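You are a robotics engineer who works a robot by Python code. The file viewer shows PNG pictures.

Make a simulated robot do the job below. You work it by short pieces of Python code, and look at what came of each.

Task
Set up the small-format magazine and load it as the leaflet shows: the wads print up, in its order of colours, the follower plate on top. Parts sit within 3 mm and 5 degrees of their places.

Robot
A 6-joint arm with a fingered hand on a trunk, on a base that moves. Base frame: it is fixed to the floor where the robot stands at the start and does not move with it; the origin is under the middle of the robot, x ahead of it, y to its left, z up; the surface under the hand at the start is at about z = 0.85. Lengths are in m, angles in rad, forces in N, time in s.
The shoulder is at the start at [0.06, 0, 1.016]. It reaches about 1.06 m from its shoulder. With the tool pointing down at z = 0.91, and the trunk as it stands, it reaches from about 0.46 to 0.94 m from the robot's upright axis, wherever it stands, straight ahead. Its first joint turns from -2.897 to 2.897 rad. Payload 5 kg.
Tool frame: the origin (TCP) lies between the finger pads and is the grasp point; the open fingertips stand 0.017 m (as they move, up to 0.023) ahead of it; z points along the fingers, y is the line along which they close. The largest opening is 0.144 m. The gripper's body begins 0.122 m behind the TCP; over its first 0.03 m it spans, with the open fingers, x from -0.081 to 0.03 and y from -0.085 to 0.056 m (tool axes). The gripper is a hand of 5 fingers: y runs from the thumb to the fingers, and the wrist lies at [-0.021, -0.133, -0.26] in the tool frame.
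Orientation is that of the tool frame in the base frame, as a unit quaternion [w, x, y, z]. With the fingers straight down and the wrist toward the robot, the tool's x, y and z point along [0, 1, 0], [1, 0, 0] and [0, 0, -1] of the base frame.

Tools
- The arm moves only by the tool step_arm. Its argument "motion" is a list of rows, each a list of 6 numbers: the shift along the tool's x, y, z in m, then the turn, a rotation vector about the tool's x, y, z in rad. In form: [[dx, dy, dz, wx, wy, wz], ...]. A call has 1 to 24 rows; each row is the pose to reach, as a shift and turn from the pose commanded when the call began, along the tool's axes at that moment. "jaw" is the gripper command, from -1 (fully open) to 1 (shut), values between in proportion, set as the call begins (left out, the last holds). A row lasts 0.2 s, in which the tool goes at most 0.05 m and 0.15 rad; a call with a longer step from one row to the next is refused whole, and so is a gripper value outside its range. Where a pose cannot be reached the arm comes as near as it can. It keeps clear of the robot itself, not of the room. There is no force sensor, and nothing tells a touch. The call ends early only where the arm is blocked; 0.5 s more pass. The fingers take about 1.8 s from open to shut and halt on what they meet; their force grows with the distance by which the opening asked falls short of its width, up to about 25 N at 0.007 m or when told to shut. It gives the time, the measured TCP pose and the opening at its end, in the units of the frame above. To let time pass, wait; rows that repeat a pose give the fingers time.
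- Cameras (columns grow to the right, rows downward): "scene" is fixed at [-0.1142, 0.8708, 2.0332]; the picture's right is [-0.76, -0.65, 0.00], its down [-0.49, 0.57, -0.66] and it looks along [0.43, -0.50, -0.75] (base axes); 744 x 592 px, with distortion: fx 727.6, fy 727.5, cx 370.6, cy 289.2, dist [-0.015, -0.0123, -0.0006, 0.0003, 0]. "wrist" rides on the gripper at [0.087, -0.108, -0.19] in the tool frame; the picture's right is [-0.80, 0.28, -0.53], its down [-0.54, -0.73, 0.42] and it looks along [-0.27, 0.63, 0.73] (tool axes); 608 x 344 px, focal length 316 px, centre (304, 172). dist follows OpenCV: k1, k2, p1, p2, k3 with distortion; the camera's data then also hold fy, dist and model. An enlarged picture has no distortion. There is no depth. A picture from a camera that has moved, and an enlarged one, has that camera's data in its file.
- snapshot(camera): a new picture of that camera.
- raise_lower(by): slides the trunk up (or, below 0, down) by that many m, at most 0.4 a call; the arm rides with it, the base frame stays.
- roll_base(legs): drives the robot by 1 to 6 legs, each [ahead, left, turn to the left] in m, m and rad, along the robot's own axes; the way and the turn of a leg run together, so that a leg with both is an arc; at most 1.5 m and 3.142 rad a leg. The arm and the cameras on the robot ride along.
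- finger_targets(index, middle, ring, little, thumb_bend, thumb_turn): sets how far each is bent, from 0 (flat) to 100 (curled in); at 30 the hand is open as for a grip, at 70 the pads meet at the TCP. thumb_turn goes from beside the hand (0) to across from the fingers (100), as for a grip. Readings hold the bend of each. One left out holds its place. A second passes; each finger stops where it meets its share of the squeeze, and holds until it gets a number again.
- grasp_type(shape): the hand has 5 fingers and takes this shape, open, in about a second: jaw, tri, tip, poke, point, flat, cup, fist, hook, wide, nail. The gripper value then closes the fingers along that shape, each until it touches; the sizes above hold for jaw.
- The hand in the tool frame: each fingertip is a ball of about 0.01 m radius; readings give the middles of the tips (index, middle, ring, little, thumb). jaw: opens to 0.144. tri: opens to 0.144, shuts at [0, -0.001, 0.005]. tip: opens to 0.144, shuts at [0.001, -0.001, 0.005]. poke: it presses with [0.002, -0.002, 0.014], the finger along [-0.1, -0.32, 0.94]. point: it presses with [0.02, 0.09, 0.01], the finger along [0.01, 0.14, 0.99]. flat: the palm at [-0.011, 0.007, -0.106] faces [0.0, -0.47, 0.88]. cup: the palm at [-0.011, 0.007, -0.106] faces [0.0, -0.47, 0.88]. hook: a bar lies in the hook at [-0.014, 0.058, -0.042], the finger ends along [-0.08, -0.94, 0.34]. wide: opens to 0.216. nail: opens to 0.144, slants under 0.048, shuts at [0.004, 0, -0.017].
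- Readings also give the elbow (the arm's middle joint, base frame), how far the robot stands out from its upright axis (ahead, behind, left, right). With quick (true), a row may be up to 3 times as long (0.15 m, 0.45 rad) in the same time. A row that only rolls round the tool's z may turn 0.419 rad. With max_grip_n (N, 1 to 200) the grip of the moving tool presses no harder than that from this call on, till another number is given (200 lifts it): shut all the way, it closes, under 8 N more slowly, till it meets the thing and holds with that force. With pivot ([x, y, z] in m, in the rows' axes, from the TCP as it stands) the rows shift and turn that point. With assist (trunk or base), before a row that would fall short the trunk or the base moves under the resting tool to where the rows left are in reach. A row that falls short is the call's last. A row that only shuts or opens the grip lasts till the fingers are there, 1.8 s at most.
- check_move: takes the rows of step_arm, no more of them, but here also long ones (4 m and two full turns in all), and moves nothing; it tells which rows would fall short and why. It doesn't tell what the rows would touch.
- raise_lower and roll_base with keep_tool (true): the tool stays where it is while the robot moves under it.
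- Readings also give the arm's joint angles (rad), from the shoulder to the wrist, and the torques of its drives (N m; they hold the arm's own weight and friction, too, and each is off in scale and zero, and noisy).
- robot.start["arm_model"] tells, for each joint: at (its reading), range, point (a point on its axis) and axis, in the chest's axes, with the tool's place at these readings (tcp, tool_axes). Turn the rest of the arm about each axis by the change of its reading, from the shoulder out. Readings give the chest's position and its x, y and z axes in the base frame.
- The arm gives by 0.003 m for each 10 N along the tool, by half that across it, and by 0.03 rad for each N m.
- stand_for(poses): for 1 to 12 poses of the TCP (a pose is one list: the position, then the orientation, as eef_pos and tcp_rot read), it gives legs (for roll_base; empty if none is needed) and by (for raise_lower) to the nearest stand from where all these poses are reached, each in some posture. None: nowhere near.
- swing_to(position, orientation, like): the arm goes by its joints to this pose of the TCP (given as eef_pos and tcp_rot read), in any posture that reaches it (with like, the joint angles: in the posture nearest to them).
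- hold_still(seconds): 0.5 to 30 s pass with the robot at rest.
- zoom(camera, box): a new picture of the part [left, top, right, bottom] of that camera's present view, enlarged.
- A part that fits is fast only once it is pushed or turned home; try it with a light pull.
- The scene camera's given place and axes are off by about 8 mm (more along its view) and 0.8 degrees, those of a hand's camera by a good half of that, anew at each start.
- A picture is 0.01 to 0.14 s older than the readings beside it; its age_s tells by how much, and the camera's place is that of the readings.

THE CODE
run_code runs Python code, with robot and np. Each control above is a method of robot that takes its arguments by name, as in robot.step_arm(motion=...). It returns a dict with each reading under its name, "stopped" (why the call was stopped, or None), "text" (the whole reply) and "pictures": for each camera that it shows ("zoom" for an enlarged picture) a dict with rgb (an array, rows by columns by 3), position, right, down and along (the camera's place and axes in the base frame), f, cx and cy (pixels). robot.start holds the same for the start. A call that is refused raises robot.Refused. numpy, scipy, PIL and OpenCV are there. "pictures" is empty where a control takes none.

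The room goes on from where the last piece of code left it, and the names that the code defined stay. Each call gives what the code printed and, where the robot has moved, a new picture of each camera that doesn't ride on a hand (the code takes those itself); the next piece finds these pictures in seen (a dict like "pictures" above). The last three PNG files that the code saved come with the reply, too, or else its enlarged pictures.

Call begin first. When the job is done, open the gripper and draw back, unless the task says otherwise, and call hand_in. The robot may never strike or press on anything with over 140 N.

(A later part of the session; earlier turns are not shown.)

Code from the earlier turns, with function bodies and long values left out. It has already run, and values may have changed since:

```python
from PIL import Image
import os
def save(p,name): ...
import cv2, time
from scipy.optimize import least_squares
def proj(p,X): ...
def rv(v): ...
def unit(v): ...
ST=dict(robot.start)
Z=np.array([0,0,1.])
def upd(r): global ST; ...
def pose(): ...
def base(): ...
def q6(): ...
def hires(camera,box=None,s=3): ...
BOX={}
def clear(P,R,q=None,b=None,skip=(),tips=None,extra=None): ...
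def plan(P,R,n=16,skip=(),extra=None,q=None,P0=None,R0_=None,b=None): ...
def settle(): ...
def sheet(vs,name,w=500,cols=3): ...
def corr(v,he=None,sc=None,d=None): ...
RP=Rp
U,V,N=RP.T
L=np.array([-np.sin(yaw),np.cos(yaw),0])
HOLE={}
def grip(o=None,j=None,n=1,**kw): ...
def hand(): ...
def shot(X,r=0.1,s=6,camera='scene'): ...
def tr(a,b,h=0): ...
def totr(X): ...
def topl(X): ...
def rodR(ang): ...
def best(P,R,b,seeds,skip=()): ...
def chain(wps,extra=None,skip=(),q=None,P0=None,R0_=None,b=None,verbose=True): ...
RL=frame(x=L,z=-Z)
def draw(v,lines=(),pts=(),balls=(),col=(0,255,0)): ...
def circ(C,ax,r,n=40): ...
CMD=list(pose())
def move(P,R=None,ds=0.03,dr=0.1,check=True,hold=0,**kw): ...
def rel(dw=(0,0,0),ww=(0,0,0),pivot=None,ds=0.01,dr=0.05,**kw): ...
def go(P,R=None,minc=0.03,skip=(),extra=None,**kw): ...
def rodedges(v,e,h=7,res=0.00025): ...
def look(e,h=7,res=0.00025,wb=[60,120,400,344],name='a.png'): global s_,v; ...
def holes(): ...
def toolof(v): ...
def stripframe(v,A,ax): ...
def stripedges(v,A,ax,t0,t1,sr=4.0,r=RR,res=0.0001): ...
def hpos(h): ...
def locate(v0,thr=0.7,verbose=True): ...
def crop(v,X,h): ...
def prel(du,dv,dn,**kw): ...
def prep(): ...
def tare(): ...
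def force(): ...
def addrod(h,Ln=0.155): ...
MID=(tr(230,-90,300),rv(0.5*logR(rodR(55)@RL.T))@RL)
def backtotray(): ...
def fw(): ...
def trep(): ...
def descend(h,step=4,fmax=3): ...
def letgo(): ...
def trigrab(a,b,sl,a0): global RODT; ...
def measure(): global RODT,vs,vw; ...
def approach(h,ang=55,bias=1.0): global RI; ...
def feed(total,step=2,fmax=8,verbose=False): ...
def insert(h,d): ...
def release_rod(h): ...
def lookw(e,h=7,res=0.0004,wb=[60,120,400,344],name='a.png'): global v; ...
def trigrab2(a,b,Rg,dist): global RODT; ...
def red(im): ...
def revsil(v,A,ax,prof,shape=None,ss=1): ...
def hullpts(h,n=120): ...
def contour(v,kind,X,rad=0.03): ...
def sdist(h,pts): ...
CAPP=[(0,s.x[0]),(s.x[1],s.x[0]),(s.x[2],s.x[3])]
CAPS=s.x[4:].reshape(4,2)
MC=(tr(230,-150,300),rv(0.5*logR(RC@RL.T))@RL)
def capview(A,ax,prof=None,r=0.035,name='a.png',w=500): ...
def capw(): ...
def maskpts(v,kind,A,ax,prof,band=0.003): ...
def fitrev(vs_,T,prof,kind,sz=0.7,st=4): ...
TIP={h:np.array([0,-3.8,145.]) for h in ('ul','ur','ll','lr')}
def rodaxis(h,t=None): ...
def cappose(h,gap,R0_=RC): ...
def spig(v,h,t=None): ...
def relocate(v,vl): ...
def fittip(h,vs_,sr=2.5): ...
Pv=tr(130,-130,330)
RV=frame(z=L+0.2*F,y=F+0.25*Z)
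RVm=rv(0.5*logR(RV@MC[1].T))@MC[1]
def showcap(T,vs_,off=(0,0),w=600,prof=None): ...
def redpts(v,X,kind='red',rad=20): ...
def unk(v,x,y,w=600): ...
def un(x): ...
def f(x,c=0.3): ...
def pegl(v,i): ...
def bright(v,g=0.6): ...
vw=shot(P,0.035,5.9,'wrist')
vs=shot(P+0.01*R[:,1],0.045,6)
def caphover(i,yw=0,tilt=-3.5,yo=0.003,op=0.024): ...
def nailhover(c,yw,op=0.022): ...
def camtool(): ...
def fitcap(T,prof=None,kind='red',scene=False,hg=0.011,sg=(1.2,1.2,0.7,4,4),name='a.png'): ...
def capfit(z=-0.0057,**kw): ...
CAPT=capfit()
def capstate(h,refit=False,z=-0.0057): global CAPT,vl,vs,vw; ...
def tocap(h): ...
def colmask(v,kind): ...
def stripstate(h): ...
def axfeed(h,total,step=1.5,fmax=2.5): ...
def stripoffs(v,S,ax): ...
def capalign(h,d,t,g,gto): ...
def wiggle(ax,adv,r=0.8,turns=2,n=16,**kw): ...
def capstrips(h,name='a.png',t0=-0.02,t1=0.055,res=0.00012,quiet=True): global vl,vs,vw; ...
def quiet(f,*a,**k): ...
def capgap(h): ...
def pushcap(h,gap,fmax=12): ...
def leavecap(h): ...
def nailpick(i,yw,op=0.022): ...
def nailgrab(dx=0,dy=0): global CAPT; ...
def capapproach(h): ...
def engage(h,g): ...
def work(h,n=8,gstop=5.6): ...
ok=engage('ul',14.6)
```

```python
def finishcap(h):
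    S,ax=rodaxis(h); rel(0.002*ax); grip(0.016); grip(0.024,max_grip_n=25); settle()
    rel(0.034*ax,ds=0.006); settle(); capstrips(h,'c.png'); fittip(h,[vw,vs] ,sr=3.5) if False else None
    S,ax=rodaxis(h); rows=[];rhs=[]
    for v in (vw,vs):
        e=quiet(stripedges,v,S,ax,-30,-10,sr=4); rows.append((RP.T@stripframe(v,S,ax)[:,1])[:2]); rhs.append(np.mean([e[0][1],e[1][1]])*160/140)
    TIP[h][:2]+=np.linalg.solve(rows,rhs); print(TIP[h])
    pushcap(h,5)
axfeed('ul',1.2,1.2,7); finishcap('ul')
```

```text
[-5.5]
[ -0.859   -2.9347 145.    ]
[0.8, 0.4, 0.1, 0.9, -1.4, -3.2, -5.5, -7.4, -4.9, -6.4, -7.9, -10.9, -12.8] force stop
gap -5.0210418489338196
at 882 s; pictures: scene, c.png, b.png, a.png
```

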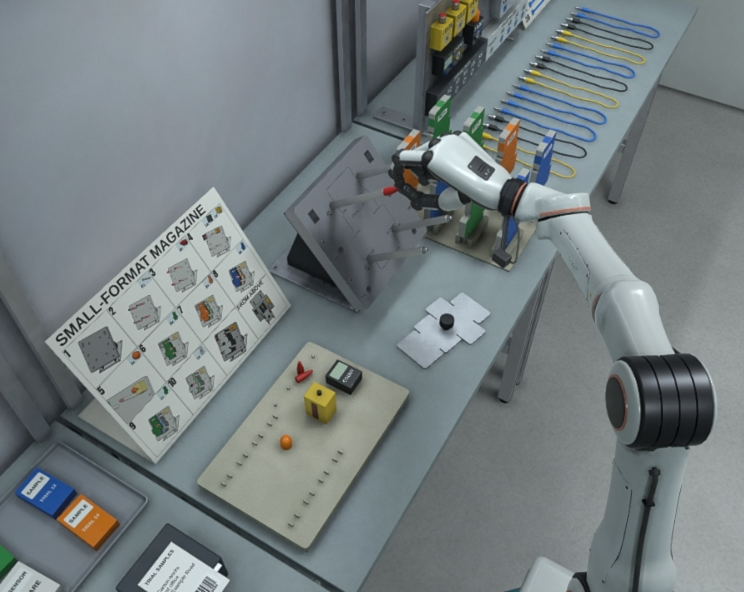

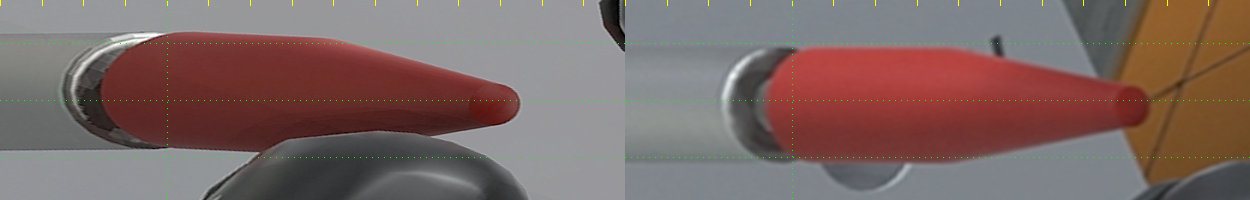

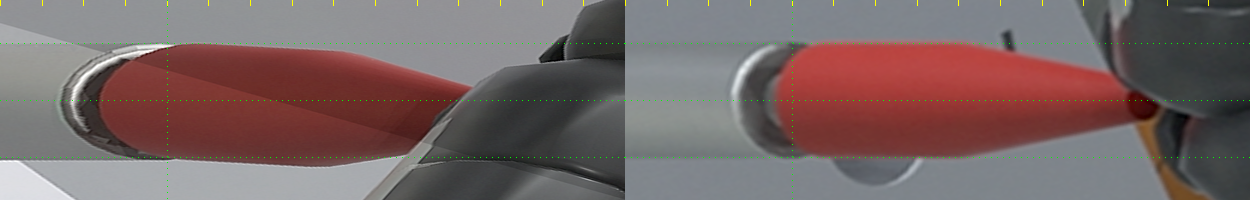

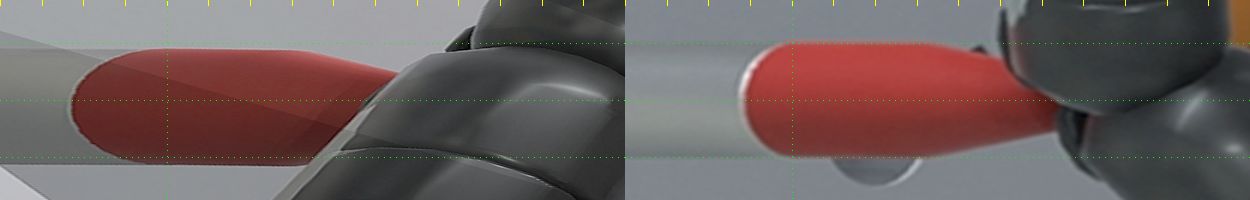

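```python
leavecap('ul')
Rg=rv([0,0,np.radians(-118)])@RL; c=tr(*CAPS[2])
chain([(tr(60,40,170),rv([0,0,np.radians(-60)])@RL),(c+0.14*Z,Rg),(c-0.006*Z,Rg)],skip=('tray','table'))
s_=shot(tr(70,60,7),0.06,6); Image.fromarray(rodedges(s_,[0.02,0.13,0.02,0.1],7,0.00025)).save('a.png')
```

```text
[ 0.11  0.23  1.52 -0.93  1.23  0.8 ] {'s': 0.165, 'j2': 0.11, 'c': (0.115, 'sensor')}
   [ 0.08  0.79  0.76 -1.46  2.32  1.04] {'s': 0.061, 'j2': 0.26, 'c': (0.105, 'sensor')}
   [ 0.08  0.82  1.06 -1.19  1.89  1.48] {'s': 0.066, 'j2': 0.78, 'c': (0.021, 'sensor')}
at 889 s; pictures: scene, a.png
```

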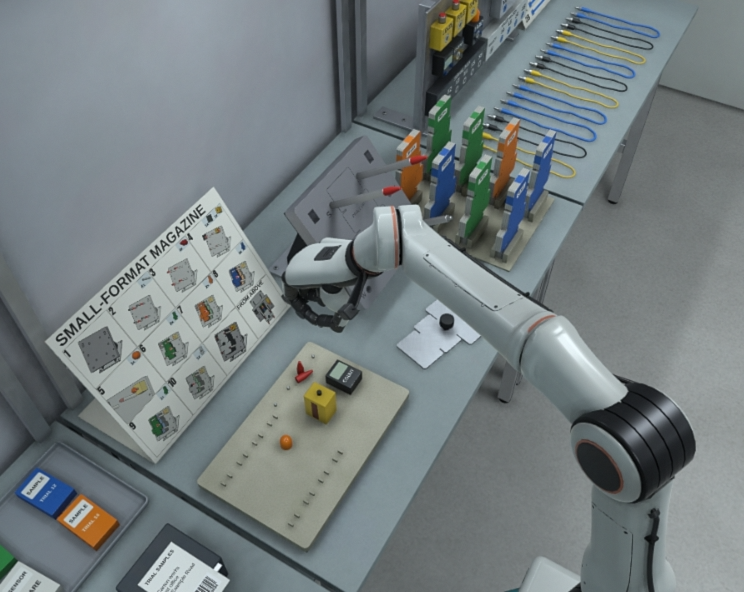

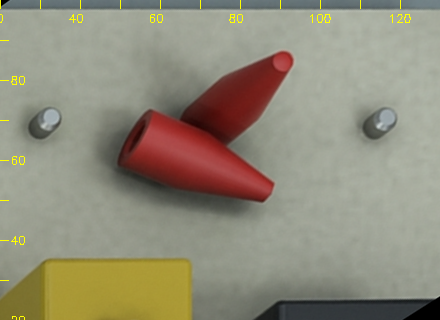

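```python
go(tr(60,40,150),rv([0,0,np.radians(-60)])@RL); go(c+0.10*Z,Rg,minc=0.02)
nailhover(c+0.001*Rg[:,0],-118,0.022); ok=descend(4,6,2)
if ok: descend(-6.5,1.5,1.5)
save(bright(draw(shot(c+0.012*Z,0.045,4,'wrist'),[circ(c,Z,0.0069),circ(c+0.0354*Z,Z,0.0026)])),'a.png')
```

```text
cmd [75.  68.8  4. ] d [ 0.9 -1.   1.6] F [ 0.  -1.2 -0.1] op 0.0228
cmd [75.  68.8 -6.5] d [ 1.3 -0.5  1.2] F [-0.8 -0.7 -1.1] op 0.0225
at 911 s; pictures: scene, a.png
```

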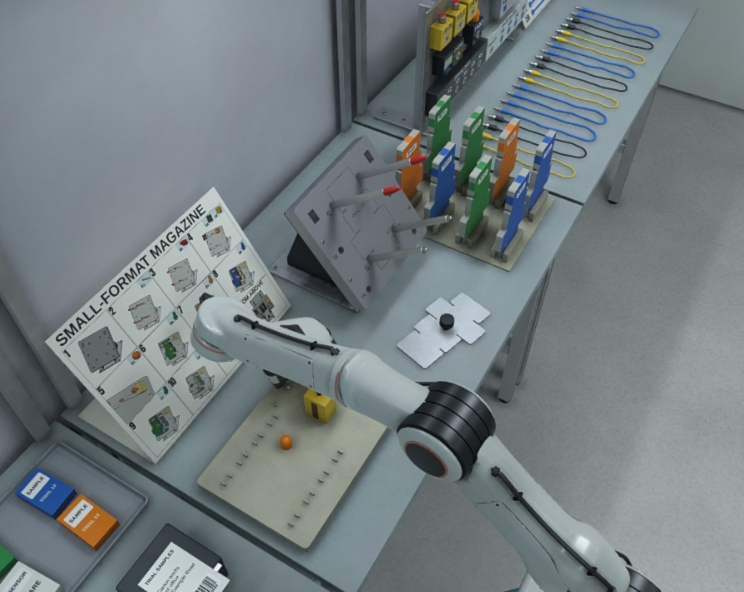

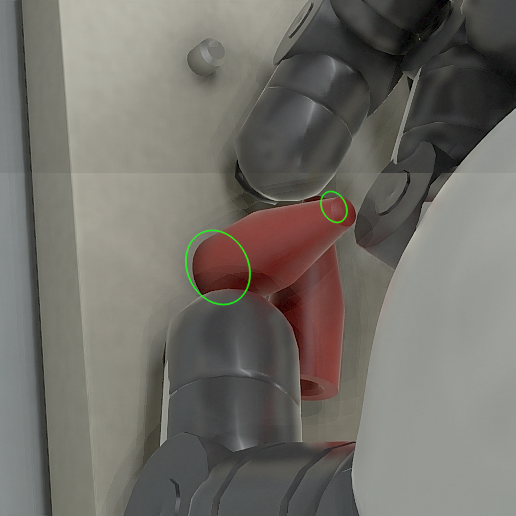

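```python
rel([0,0,0.0003]); grip(j=1,max_grip_n=2.5); settle(); rel([0,0,0.011],ds=0.003); settle(); hand()
assert 0.008<ST['opening']<0.014
move(CMD[0]+0.04*Z,ds=0.01); go(tr(60,40,150),rv([0,0,np.radians(-60)])@RL,minc=0.0); go(tr(80,0,200),RL); go(*MC); settle()
CAPT=[np.array([0.003,-0.0005,-0.0057]),unit([0,0.05,-1.])]; CAPT=capfit(name='c.png')
assert np.linalg.norm(CAPT[1][:2])<0.2
go(*cappose('lr',70)); go(*cappose('lr',30),minc=0.0,ds=0.012); settle(); d,t,g=capapproach('lr')
```

```text
nail 0.0102 [74.0, 96.0, 98.0, 99.0, 51.0, 100.0] [[0.0041, 0.0135, -0.0157], [-0.0122, -0.005, -0.0734], [-0.035, -0.0087, -0.085], [-0.0517, -0.0113, -0.0936], [0.0031, -0.0185, -0.0179]]
fit [-1.05 -0.8  -0.   -0.31 -1.32  0.    0.  ] 19 -> [ 2.  -1.  -5.7] [-0.3  1.5]
edges [-1.15 -1.53  7.03] 2.0
edges [-0.1   0.16  7.  ] 1.99
lr [  1.4891  -4.6319 145.    ]
fit [ 0.08  0.16 -0.   -0.05  0.2   0.    0.  ] 40 -> [ 2.1 -0.9 -5.7] [-0.4  1.7]
lateral [-2.22  1.46] gap 28.0 tilt [-0.2  0.6]
 rod 0.05 cap -0.06 slope 0.5 deg gap 14.6 rs 0.06
 rod 0.02 cap -0.12 slope 0.3 deg gap 15.6 rs 0.03
cone offset [ 0.02 -0.16] tilt [-0.2  0.5] mouth [ 0.12 -0.39]
at 931 s; pictures: scene, c.png, a.png
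```

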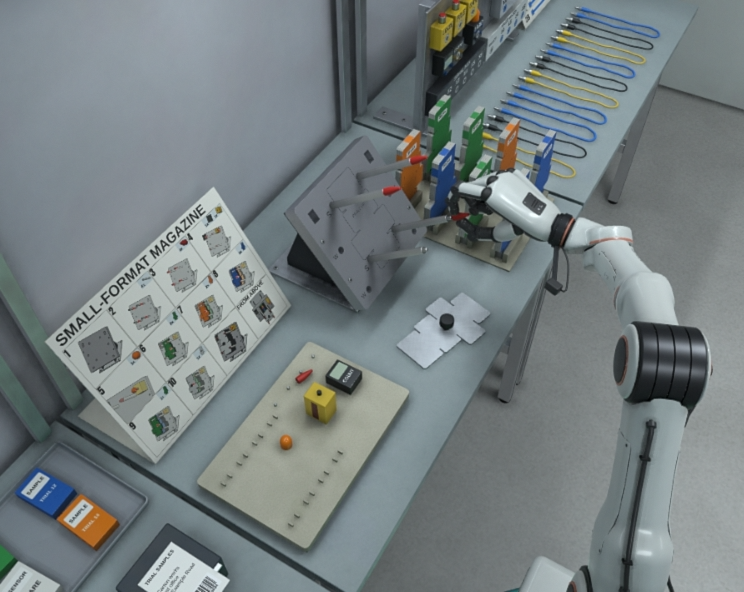

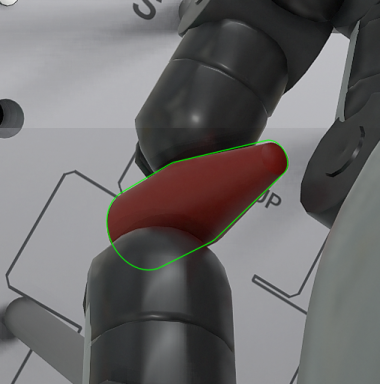

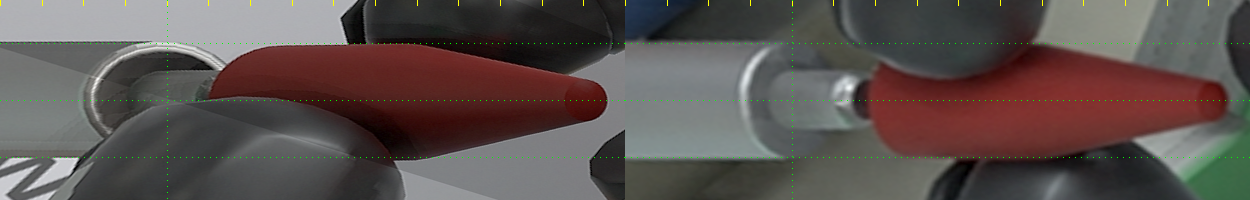

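```python
ok=engage('lr',15.3); print(ok)
```

```text
pre [ 0.58 -0.56] 11.9 0.0
pre [-0.98  0.13] 9.6 -0.2
pre [ 0.43 -0.21] 10.3 -0.4
pre [ 0.15 -0.69] 9.4 -0.5
cone [-0.29 -0.11] gap 8.0 F [ 0.1  0.4 -1.6] 0.0087
cone [-0.17 -0.01] gap 7.9 F [ 0.2  0.5 -1.9] 0.0087
cone [-0.24 -0.09] gap 7.4 F [ 0.6  0.8 -3.4] 0.0088
cone [ 0.04 -0.25] gap 7.3 F [-0.1  0.2 -4.1] 0.009
cone [0.16 0.14] gap 7.2 F [ 0.3  0.3 -4.4] 0.0096
cone [-0.01  0.12] gap 6.9 F [ 0.5  0.3 -4.7] 0.0096
cone [ 0.04 -0.03] gap 5.9 F [ 0.1  0.  -5.4] 0.0102
cone [0.06 0.16] gap 5.4 F [-0.2  0.3 -7.3] 0.0102
True
at 944 s; pictures: scene, a.png
```

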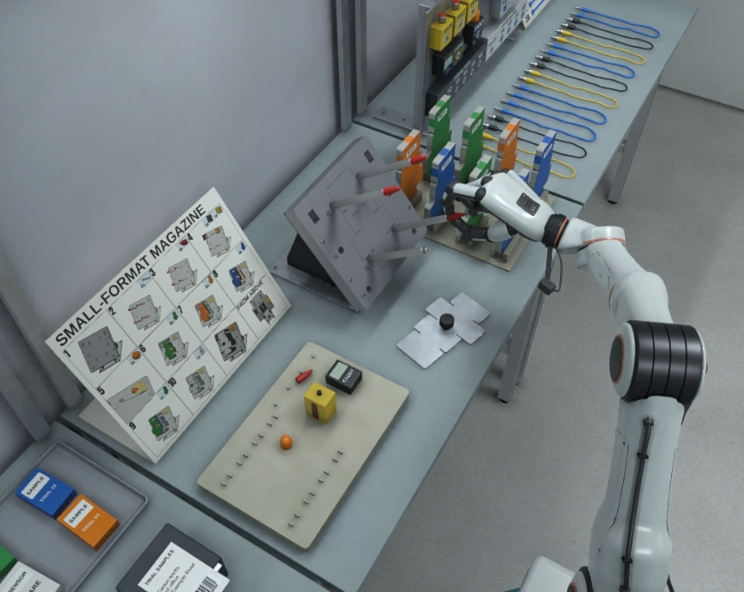

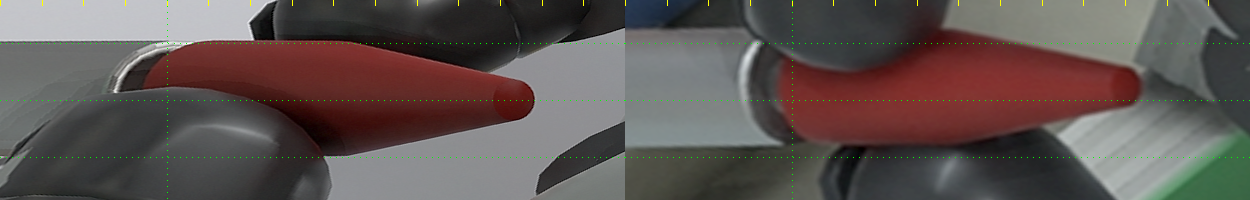

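```python
finishcap('lr'); os.rename('a.png','d.png'); leavecap('lr'); settle()
look([0.0,0.14,0.0,0.1],res=0.00025,name='b.png')
im=Image.open('d.png'); im.save('e.png'); os.remove('c.png')
```

```text
[  1.3925  -4.6063 145.    ]
[-0.6, -0.5, -1.0, -3.0, -5.4, -7.3, -6.4, -7.0, -7.7, -9.5, -12.6] force stop
gap -2.004623689203285
at 973 s; pictures: scene, d.png, b.png, e.png
```

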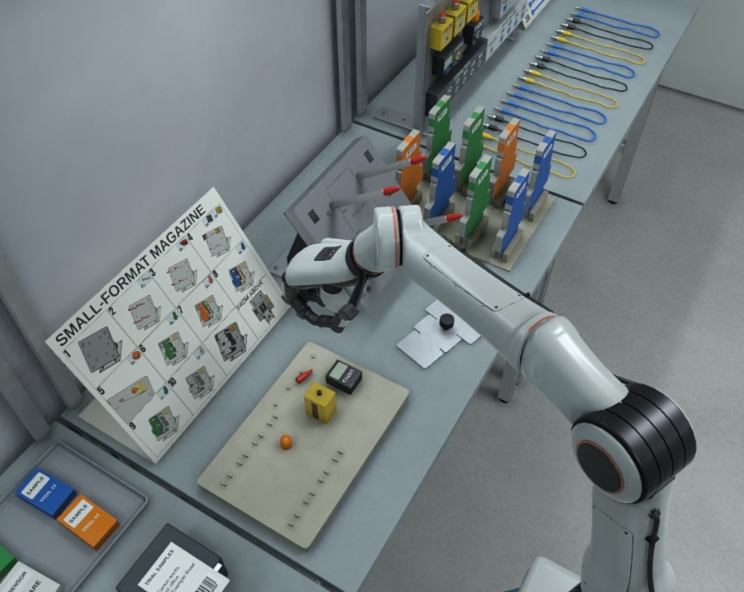

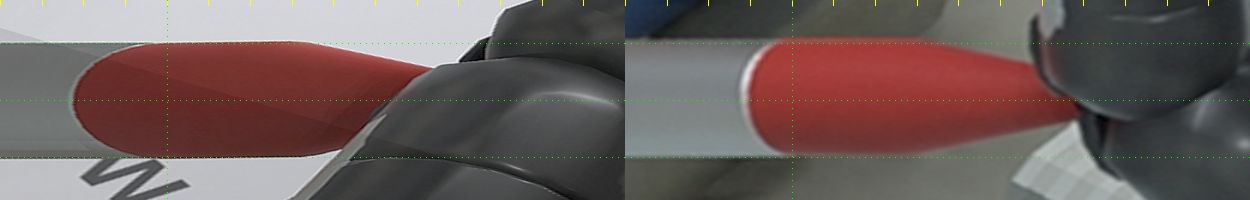

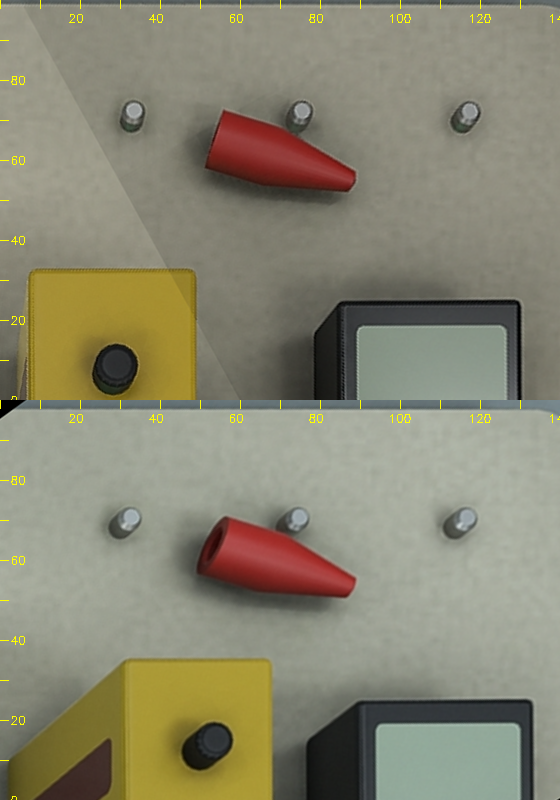

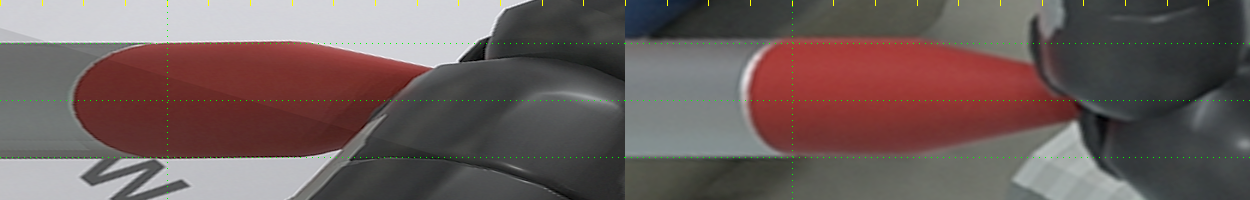

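```python
cl=tr(61.0,60.5)
go(cl+0.12*Z,RL,minc=0.02); grip(0.024,max_grip_n=25); nailhover(cl,0,0.024); ok=descend(4,6,2)
if ok: descend(-6.5,1.5,1.5)
lookw([0.02,0.12,0.02,0.1],res=0.0002); os.rename('a.png','b.png')
sheet([bright(shot(cl+0.012*Z,0.04,5.9,'wrist')),bright(shot(cl+0.012*Z,0.05,6))],'a.png',450,2)
```

```text
cmd [64.5 61.3  4. ] d [ 0.4 -0.7  1. ] F [ 0.2 -0.9  0. ] op 0.0242
cmd [64.5 61.3 -6.5] d [ 0.3 -0.8  0.7] F [ 0.2 -2.  -1.6] op 0.024
touch
at 992 s; pictures: scene, b.png, a.png
```

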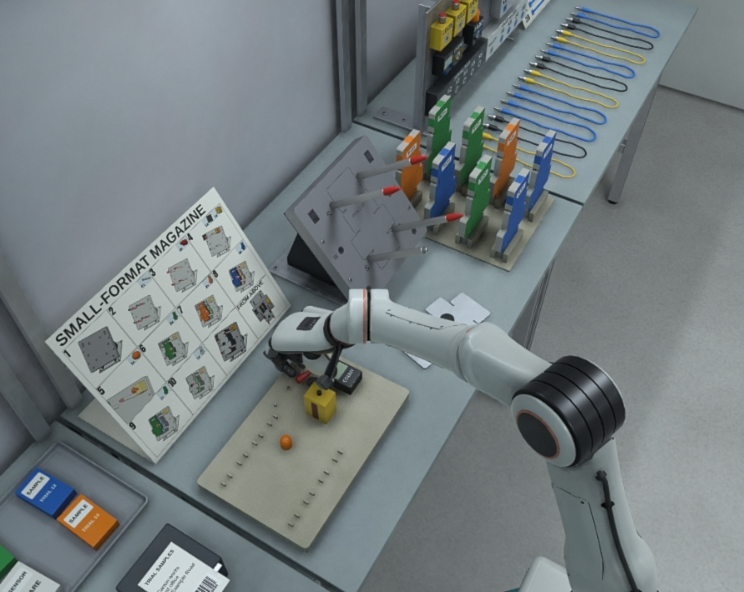

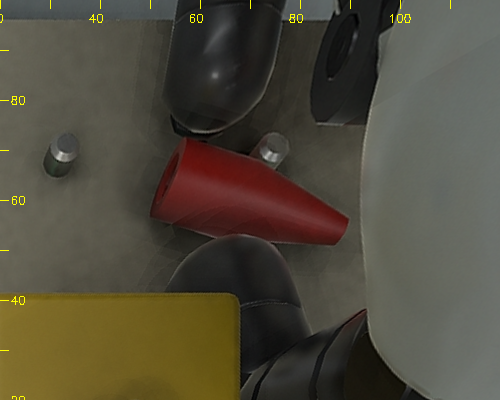

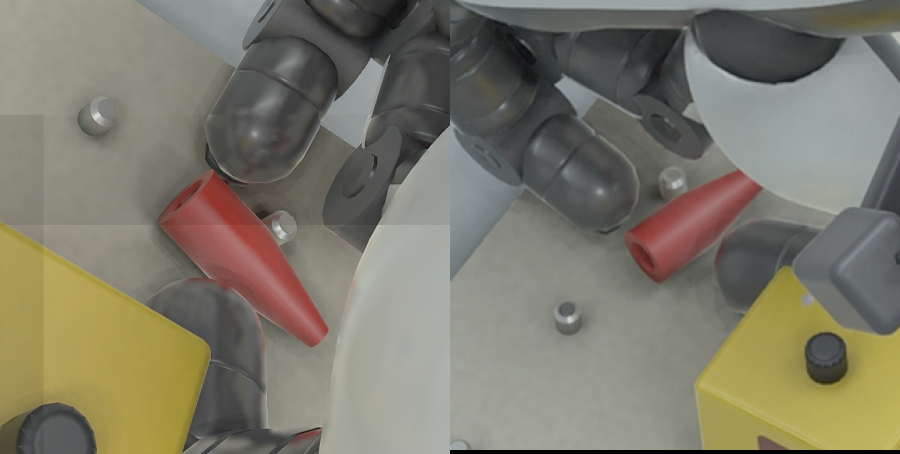

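```python
rel([0,0,0.0003]); grip(0.019,max_grip_n=2.5); grip(j=1,max_grip_n=2.5); settle(); hand()
a=bright(shot(cl+0.008*Z,0.03,5.9,'wrist'))
if 0.007<ST['opening']<0.014:
    rel([0,0,0.009],ds=0.008); settle(); hand()
sheet([a,bright(shot(cl+0.016*Z,0.03,5.9,'wrist')),bright(shot(cl+0.016*Z,0.04,6))],'a.png',400,3)
```

```text
nail 0.0206 [73.0, 96.0, 98.0, 99.0, 50.0, 100.0] [[0.005, 0.0197, -0.017], [-0.0117, -0.0056, -0.0734], [-0.0344, -0.0088, -0.0858], [-0.051, -0.0114, -0.0932], [0.0037, -0.0208, -0.0194]]
at 1000 s; pictures: scene, a.png
```

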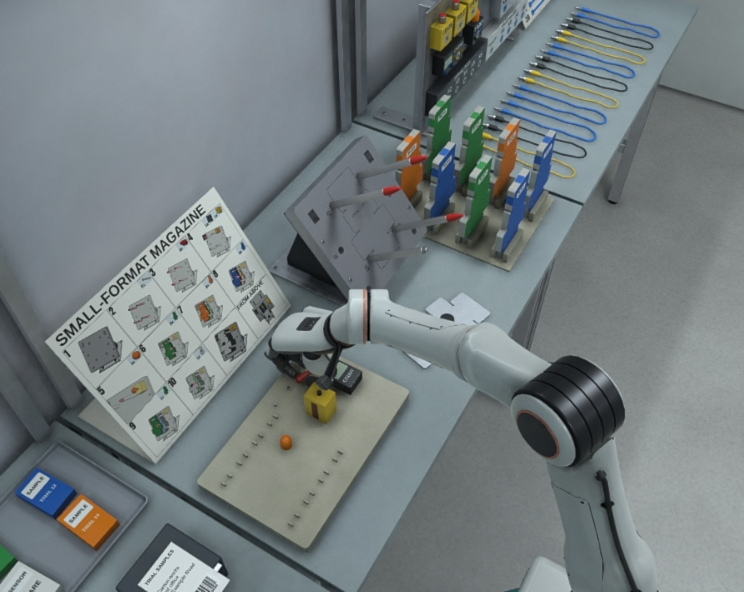

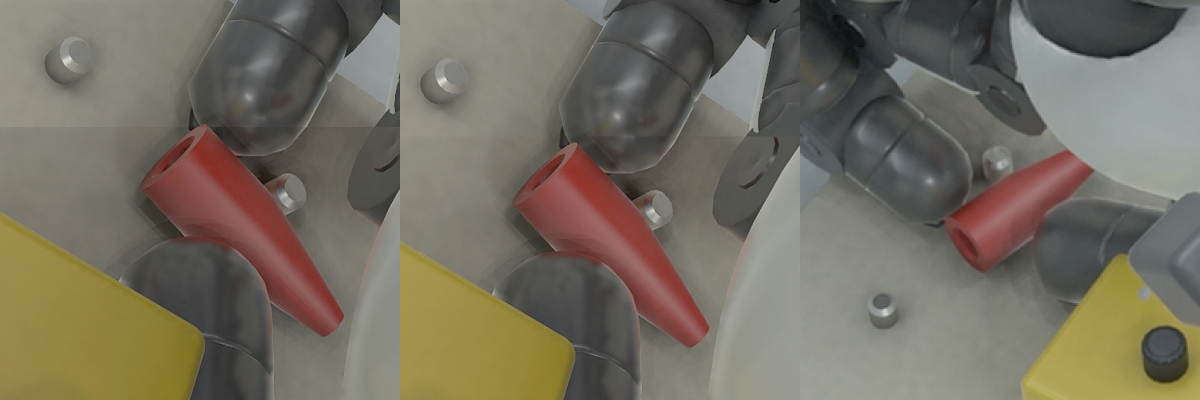

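```python
rel([0,0,0.001]); grip(j=1,max_grip_n=4); settle(); hand(); trep()
sheet([bright(shot(cl+0.008*Z,0.03,5.9,'wrist')),bright(shot(cl+0.016*Z,0.04,6))],'a.png',400,2)
```

```text
nail 0.0095 [74.0, 98.0, 99.0, 100.0, 53.0, 100.0] [[0.0042, 0.0149, -0.0154], [-0.012, -0.0047, -0.0778], [-0.0348, -0.0099, -0.0866], [-0.0521, -0.0101, -0.0965], [0.0029, -0.0165, -0.0184]]
cmd [64.5 61.3 -5.2] d [ 0.1  0.9 -0.1] F [-0.2 -1.5 -0.2] op 0.0095
at 1004 s; pictures: scene, a.png
```

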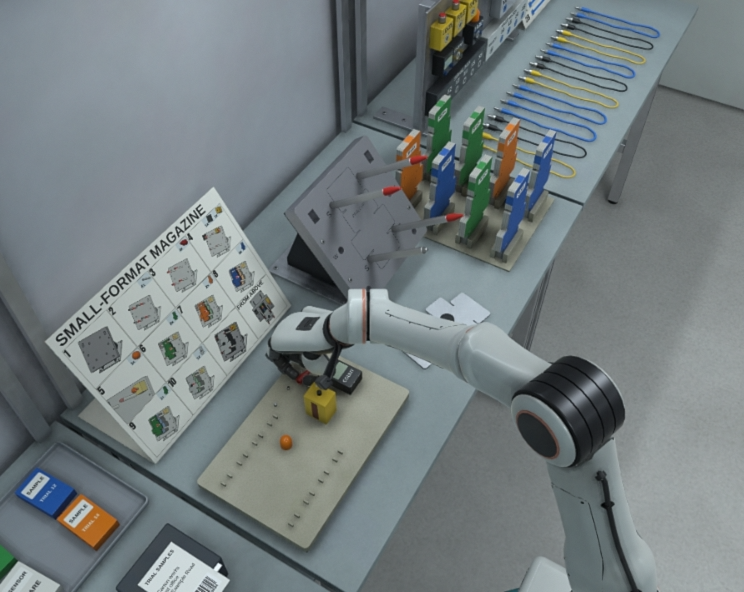

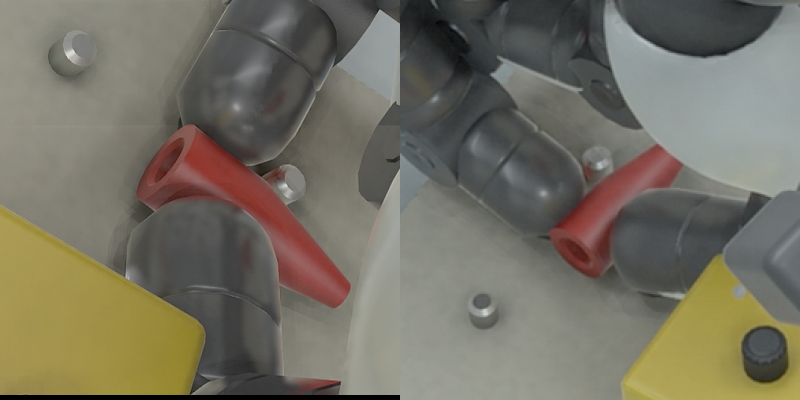

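```python
def fitany(T,prof=None,kind='red',scene=True,hg=0.008,sp=(2,2,2),sa=10,name='a.png',vs_=None,so=1.0,w=400):
    prof=CAPP if prof is None else prof
    P,R=pose(); c=P+R@(T[0]+0.015*T[1])
    if vs_ is None: vs_=[shot(c,0.03,5.9,'wrist')]+([shot(c,0.04,6)] if scene else [])
    Pt,Rt=toolof(vs_[0]); G0=T[0]+T[1]*hg; D=[redpts(v,c,kind,12) for v in vs_]
    e1=unit(np.cross(T[1],[0,1,0])); e2=np.cross(e1,T[1])
    def un(x):
        a=unit(T[1]+(x[3]*e1+x[4]*e2)/57.3); return G0+x[:3]/1000-hg*a,a
    def f(x,c):
        p,a=un(x); r=[]
        for i,(v,(pts,k)) in enumerate(zip(vs_,D)):
            A=Pt+Rt@p+i*(x[5]*v['right']+x[6]*v['down'])/1000
            d=(sdist(revsil(v,A,Rt@a,prof),pts)-0.5)/k; cc=np.where(d>0,c,3*c); r.append(np.sign(d)*np.sqrt(d*d/(1+d*d/cc**2))/0.3)
        return np.r_[np.concatenate(r),x[:3]/sp,x[3:5]/sa,x[5:7]/so]
    res=[]
    for c0 in (2.5,1.0,0.5):
        x=np.zeros(7)
        for c_ in (c0,0.2):
            s=least_squares(f,x,args=(c_,),jac=lambda x,c:np.array([(f(x+d,c)-f(x-d,c))/0.06 for d in np.eye(7)*0.03]).T,max_nfev=30); x=s.x
        res.append((s.cost,x))
    cst,x=min(res,key=lambda t:t[0]); p,a=un(x); print('fit',np.round(x,2),round(cst),'->',np.round(p*1000,1),np.round(a,3)); ims=[]
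    for i,v in enumerate(vs_):
        A=Pt+Rt@p+i*(x[5]*v['right']+x[6]*v['down'])/1000; im=bright(v,0.75)['rgb']
        for ln in (revsil(v,A,Rt@a,prof),proj(v,circ(A,Rt@a,prof[0][1]/1000))): cv2.polylines(im,[np.round(ln*16).astype(np.int32)],True,(0,255,0),1,cv2.LINE_AA,4)
        ims.append(dict(rgb=im))
    sheet(ims,name,w,len(ims)); return [p,a]
rel([0,0,0.009],ds=0.008); grip(j=1,max_grip_n=3); settle(); hand()
CAPT=[np.array([0.0105,-0.001,-0.0135]),unit([-1,-0.12,0.15])]
T1=fitany(CAPT,name='b.png'); upd(robot.hold_still(seconds=8)); hand(); T2=fitany(T1)
```

```text
nail 0.0093 [74.0, 98.0, 99.0, 100.0, 53.0, 100.0] [[0.0042, 0.0149, -0.0154], [-0.0121, -0.0033, -0.077], [-0.0358, -0.0081, -0.0874], [-0.0523, -0.0105, -0.0952], [0.0029, -0.0165, -0.0184]]
fit [ 0.52  1.54 -1.29  9.03 -1.61  0.34  0.37] 52 -> [ 11.1   0.8 -13.5] [-0.99  -0.144 -0.009]
nail 0.0093 [74.0, 98.0, 99.0, 100.0, 53.0, 100.0] [[0.0042, 0.0149, -0.0154], [-0.0125, -0.0051, -0.077], [-0.0358, -0.0081, -0.0874], [-0.0523, -0.0105, -0.0952], [0.0029, -0.0165, -0.0184]]
fit [ 0.02  0.12  0.14  0.75 -0.59  0.34  0.39] 46 -> [ 11.1   1.  -13.3] [-0.988 -0.154 -0.022]
at 1013 s; pictures: scene, b.png, a.png
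```

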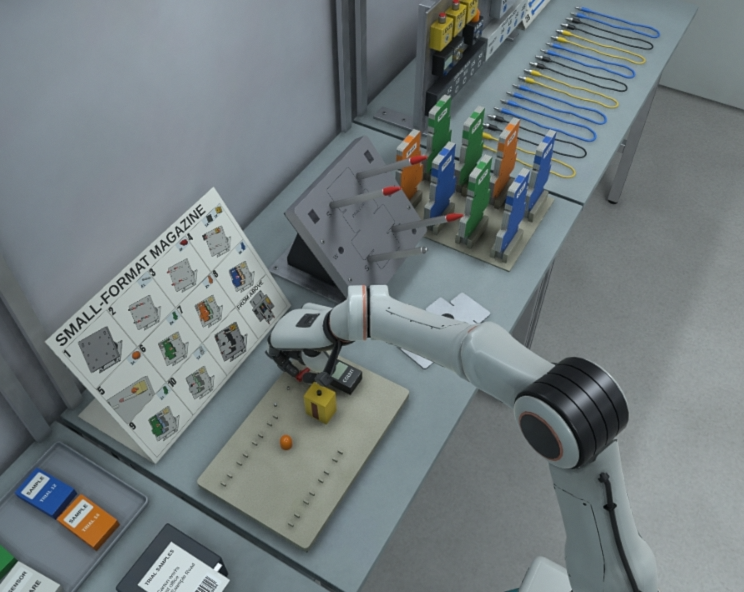

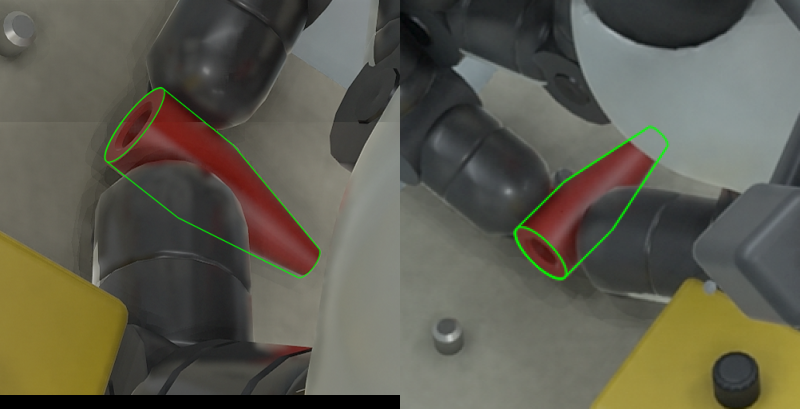

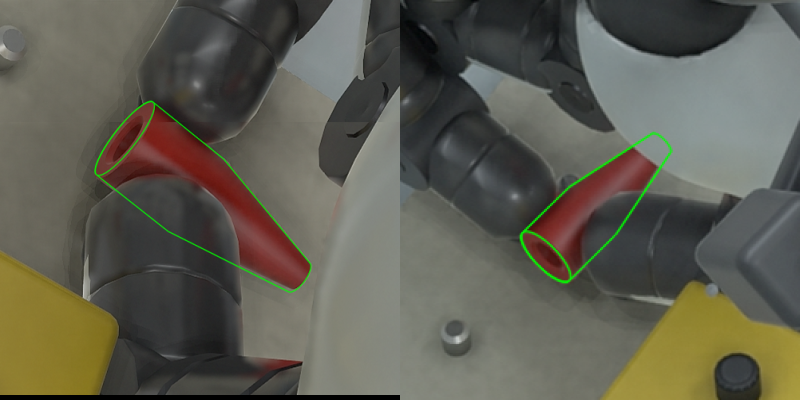

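```python
CAPT=T2
move(CMD[0]+0.05*Z,ds=0.01); go(tr(80,0,200),RL,minc=0.0); go(*MC); go(tr(200,-130,330),RVm); go(Pv,RV); settle()
Ts=[]
for k,dp in enumerate([None,0.012*L,0.012*Z]):
    if dp is not None: rel(dp); settle()
    Ts.append(fitany(CAPT,sp=(2,2,3),sa=8,so=0.05))
print(np.mean([t[0] for t in Ts],0)*1000,np.mean([t[1] for t in Ts],0))
```

```text
fit [-0.12  0.59  0.86 -1.16  1.83 -0.03 -0.07] 58 -> [ 11.    1.3 -12.6] [-0.992 -0.122 -0.002]
fit [ 0.1   0.76 -0.6  -2.92  0.16 -0.01 -0.03] 66 -> [ 11.2   1.7 -14.3] [-0.988 -0.151  0.029]
fit [-0.05  0.27  0.6  -1.2   1.93 -0.01 -0.01] 50 -> [ 11.1   1.  -12.9] [-0.993 -0.121 -0.001]
[ 11.083    1.3173 -13.2451] [-0.9911 -0.1314  0.0086]
at 1027 s; pictures: scene, a.png
```

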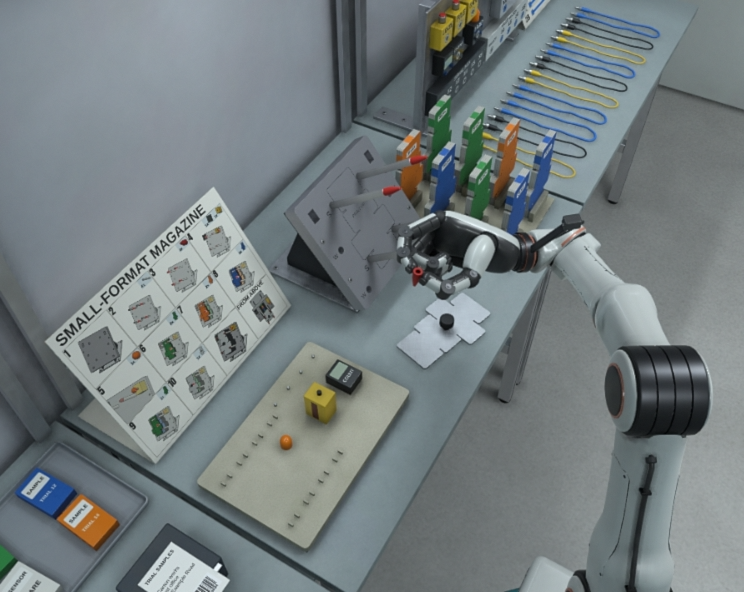

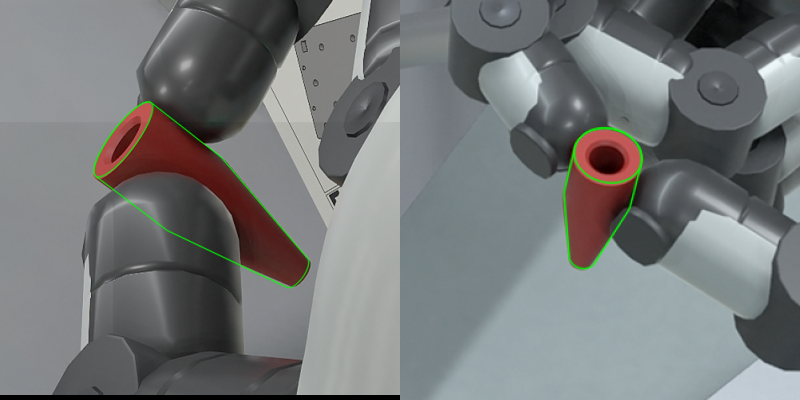

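```python
import inspect
CAPT=[np.array([.01108,.00132,-.01325]),unit([-.991,-.131,.009])]
print(pose(), base(), q6())
print(TIP, HOLE)
```

```text
(array([0.3147, 0.2897, 1.2119]), array([[-0.2519,  0.9677,  0.006 ],
       [ 0.0008, -0.006 ,  1.    ],
       [ 0.9677,  0.2519,  0.0008]])) (-0.2201, 0.4191, 0.181, 1.0009) [ 1.031  0.339  1.737  0.756  2.311 -1.534]
{'ul': array([ -0.859 ,  -2.9347, 145.    ]), 'ur': array([  0.3693,  -3.5046, 145.    ]), 'll': array([  0. ,  -3.8, 145. ]), 'lr': array([  1.3925,  -4.6063, 145.    ])} {'ul': array([-0.0489,  0.0601]), 'ur': array([0.0491, 0.0601]), 'll': array([-0.049 , -0.0739]), 'lr': array([ 0.049, -0.074]), 'cnt': array([-0.0999,  0.0722]), 'sen': array([0.1019, 0.0721])}
at 1027 s; pictures: none, as the robot has not moved
```

```python
go(tr(200,-130,330),RVm); go(*MC)
settle()
print(pose()[0], q6(), ST['opening'])
for ang in (50,60,70,80):
    for gap in (60,20,4):
        P,R=cappose('ll',gap,rodR(ang))
        print(ang,gap,np.round(topl(P),1),best(P,R) if gap!=20 else '')
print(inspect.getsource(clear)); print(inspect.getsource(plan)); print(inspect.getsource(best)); print(BOX.keys())
```

```text
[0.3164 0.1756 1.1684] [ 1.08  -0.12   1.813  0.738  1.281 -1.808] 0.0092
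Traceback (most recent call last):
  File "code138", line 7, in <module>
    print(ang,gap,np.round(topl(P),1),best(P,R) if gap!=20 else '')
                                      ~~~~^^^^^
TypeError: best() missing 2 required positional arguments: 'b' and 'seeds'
at 1032 s; pictures: scene
```

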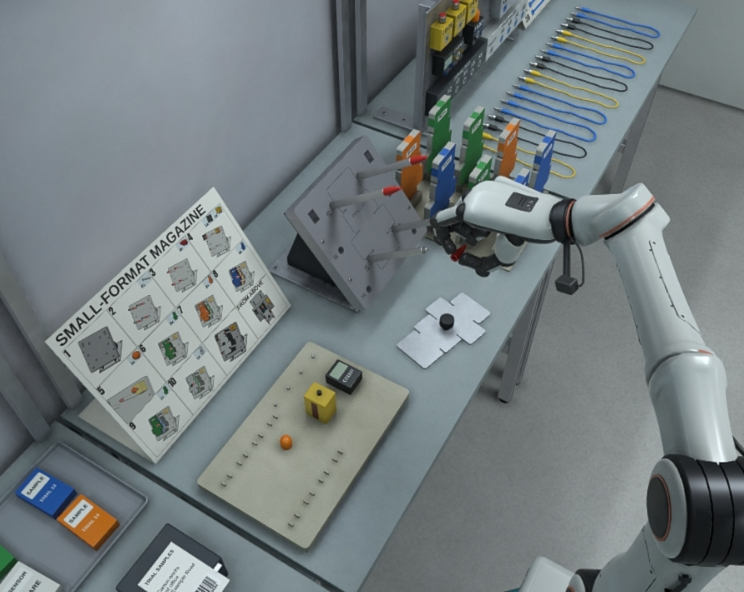

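```python
h='ll'
vl=locate(corr(hires('wrist',[0,120,400,344],3)))
S,ax=rodaxis(h)
vs=shot(S-0.02*ax,0.06,6)
try:
    vw=relocate(shot(S-0.015*ax,0.055,5.9,'wrist'),vl); print(proj(vl,S))
except Exception as e: print(e)
sheet([vl,bright(vs),bright(vw)],'a.png',400,3)
for ang in (50,60,70,80):
    wps=[cappose(h,g,rodR(ang)) for g in (50,20,0)]
    print(ang); chain(wps,skip=('rod_ll',))
```

```text
locate n 8 res 0.02 shift [ 0.2  1.  -1. ] [ 0.6 -0.8  0.1]
[[916.4393 468.1211]]
50
   [ 0.31  0.24  1.86 -2.09  1.47  0.93] {'s': 0.054, 'j2': -0.3, 'c': (0.043, 'rod_ul')}
   [ 0.29  0.32  1.79 -2.09  1.49  0.94] {'s': 0.204, 'j2': 0.25, 'c': (0.039, 'rod_ul')}
   [ 0.28  0.38  1.75 -2.1   1.5   0.94] {'s': 0.2, 'j2': 0.33, 'c': (0.036, 'rod_ul')}
60
   None ('ik', 0.5)
70
   [ 0.34  0.22  2.1   1.48 -1.56 -1.01] {'s': 0.015, 'j2': -0.34, 'c': (0.065, 'rod_ul')}
   [ 0.32  0.31  2.04  1.5  -1.59 -0.99] {'s': 0.214, 'j2': 0.23, 'c': (0.061, 'sensor')}
   [ 0.31  0.36  2.    1.51 -1.6  -0.97] {'s': 0.217, 'j2': 0.31, 'c': (0.048, 'sensor')}
80
   None ('ik', 0.5)
at 1032 s; pictures: a.png
```

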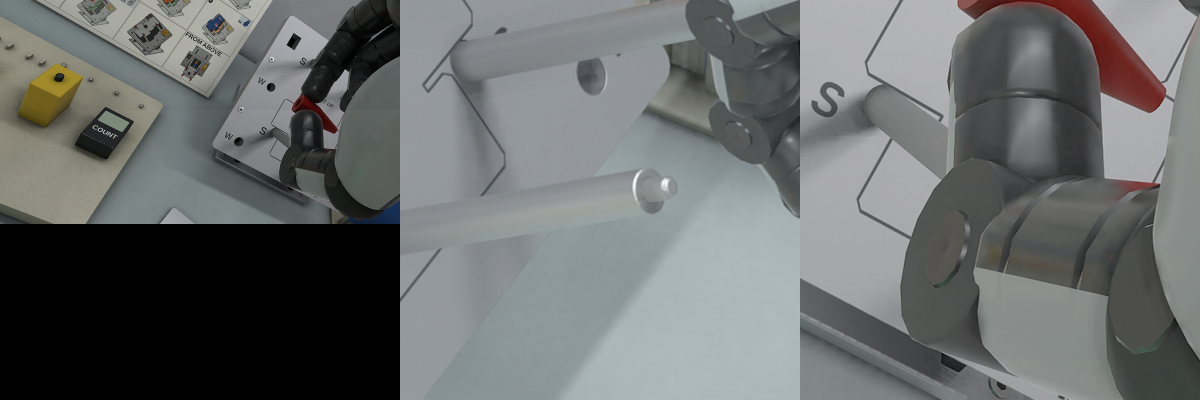

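```python
fittip(h,[vs])
print(np.round(totr(MID[0])), np.round(MID[1],2))
for ang in (55,62,70):
    print(ang); chain([(tr(80,0,200),RL),MID]+[cappose(h,g,rodR(ang)) for g in (50,20,0)],skip=('rod_ll',))
```

```text
edges [0.26 0.64 6.99] 1.71
ll [  0.3105  -3.3224 145.    ]
[230. -90. 300.] [[ 0.38  0.92  0.06]
 [ 0.79 -0.29 -0.54]
 [-0.48  0.25 -0.84]]
55
   [ 0.44  0.1   1.62  0.08  1.01 -0.86] {'s': 0.178, 'j2': -0.13, 'c': (0.1, 'rod_ul')}
   [ 0.38 -0.15  1.8  -1.02  0.85  0.17] {'s': 0.159, 'j2': -0.15, 'c': (0.098, 'rod_ul')}
   [ 0.31  0.23  1.92 -2.2   1.47  1.01] {'s': 0.164, 'j2': -0.15, 'c': (0.048, 'rod_ul')}
   [ 0.29  0.31  1.86 -2.21  1.49  1.02] {'s': 0.211, 'j2': 0.23, 'c': (0.046, 'rod_ul')}
   [ 0.28  0.36  1.82 -2.21  1.5   1.02] {'s': 0.208, 'j2': 0.31, 'c': (0.043, 'rod_ul')}
62
   [ 0.44  0.1   1.62  0.08  1.01 -0.86] {'s': 0.178, 'j2': -0.13, 'c': (0.1, 'rod_ul')}
   [ 0.38 -0.15  1.8  -1.02  0.85  0.17] {'s': 0.159, 'j2': -0.15, 'c': (0.098, 'rod_ul')}
   [ 0.32  0.22  2.01 -2.37  1.49  1.11] {'s': 0.162, 'j2': -0.15, 'c': (0.052, 'rod_ul')}
   [ 0.3   0.3   1.95 -2.37  1.52  1.12] {'s': 0.221, 'j2': 0.22, 'c': (0.056, 'rod_ul')}
   [ 0.29  0.36  1.91 -2.37  1.53  1.12] {'s': 0.218, 'j2': 0.31, 'c': (0.054, 'rod_ul')}
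70
   [ 0.44  0.1   1.62  0.08  1.01 -0.86] {'s': 0.178, 'j2': -0.13, 'c': (0.1, 'rod_ul')}
   [ 0.38 -0.15  1.8  -1.02  0.85  0.17] {'s': 0.159, 'j2': -0.15, 'c': (0.098, 'rod_ul')}
   [ 0.34  0.22  2.1  -2.58  1.55  1.21] {'s': 0.161, 'j2': -0.16, 'c': (0.057, 'rod_ul')}
   [ 0.32  0.31  2.04 -2.58  1.58  1.21] {'s': 0.231, 'j2': 0.23, 'c': (0.061, 'sensor')}
   [ 0.31  0.36  2.   -2.58  1.6   1.21] {'s': 0.228, 'j2': 0.31, 'c': (0.049, 'sensor')}
at 1032 s; pictures: none, as the robot has not moved
```

```python
go(tr(80,0,200),RL); go(*MID); go(*cappose(h,60,rodR(65)),skip=('rod_ll',)); move(*cappose(h,30,rodR(65)),ds=0.01); settle()
vl=locate(corr(hires('wrist',[0,0,608,344],2)))
S,ax=rodaxis(h); vw=relocate(shot(S+0.02*ax,0.06,4,'wrist'),vl); vs=shot(S+0.02*ax,0.06,6)
sheet([vl,bright(vw),bright(vs)],'a.png',520,3); print(ST['opening'])
```

```text
locate n 14 res 0.04 shift [1.2 0.  0.5] [0.5 0.3 1.7]
0.009
at 1041 s; pictures: scene, a.png
```

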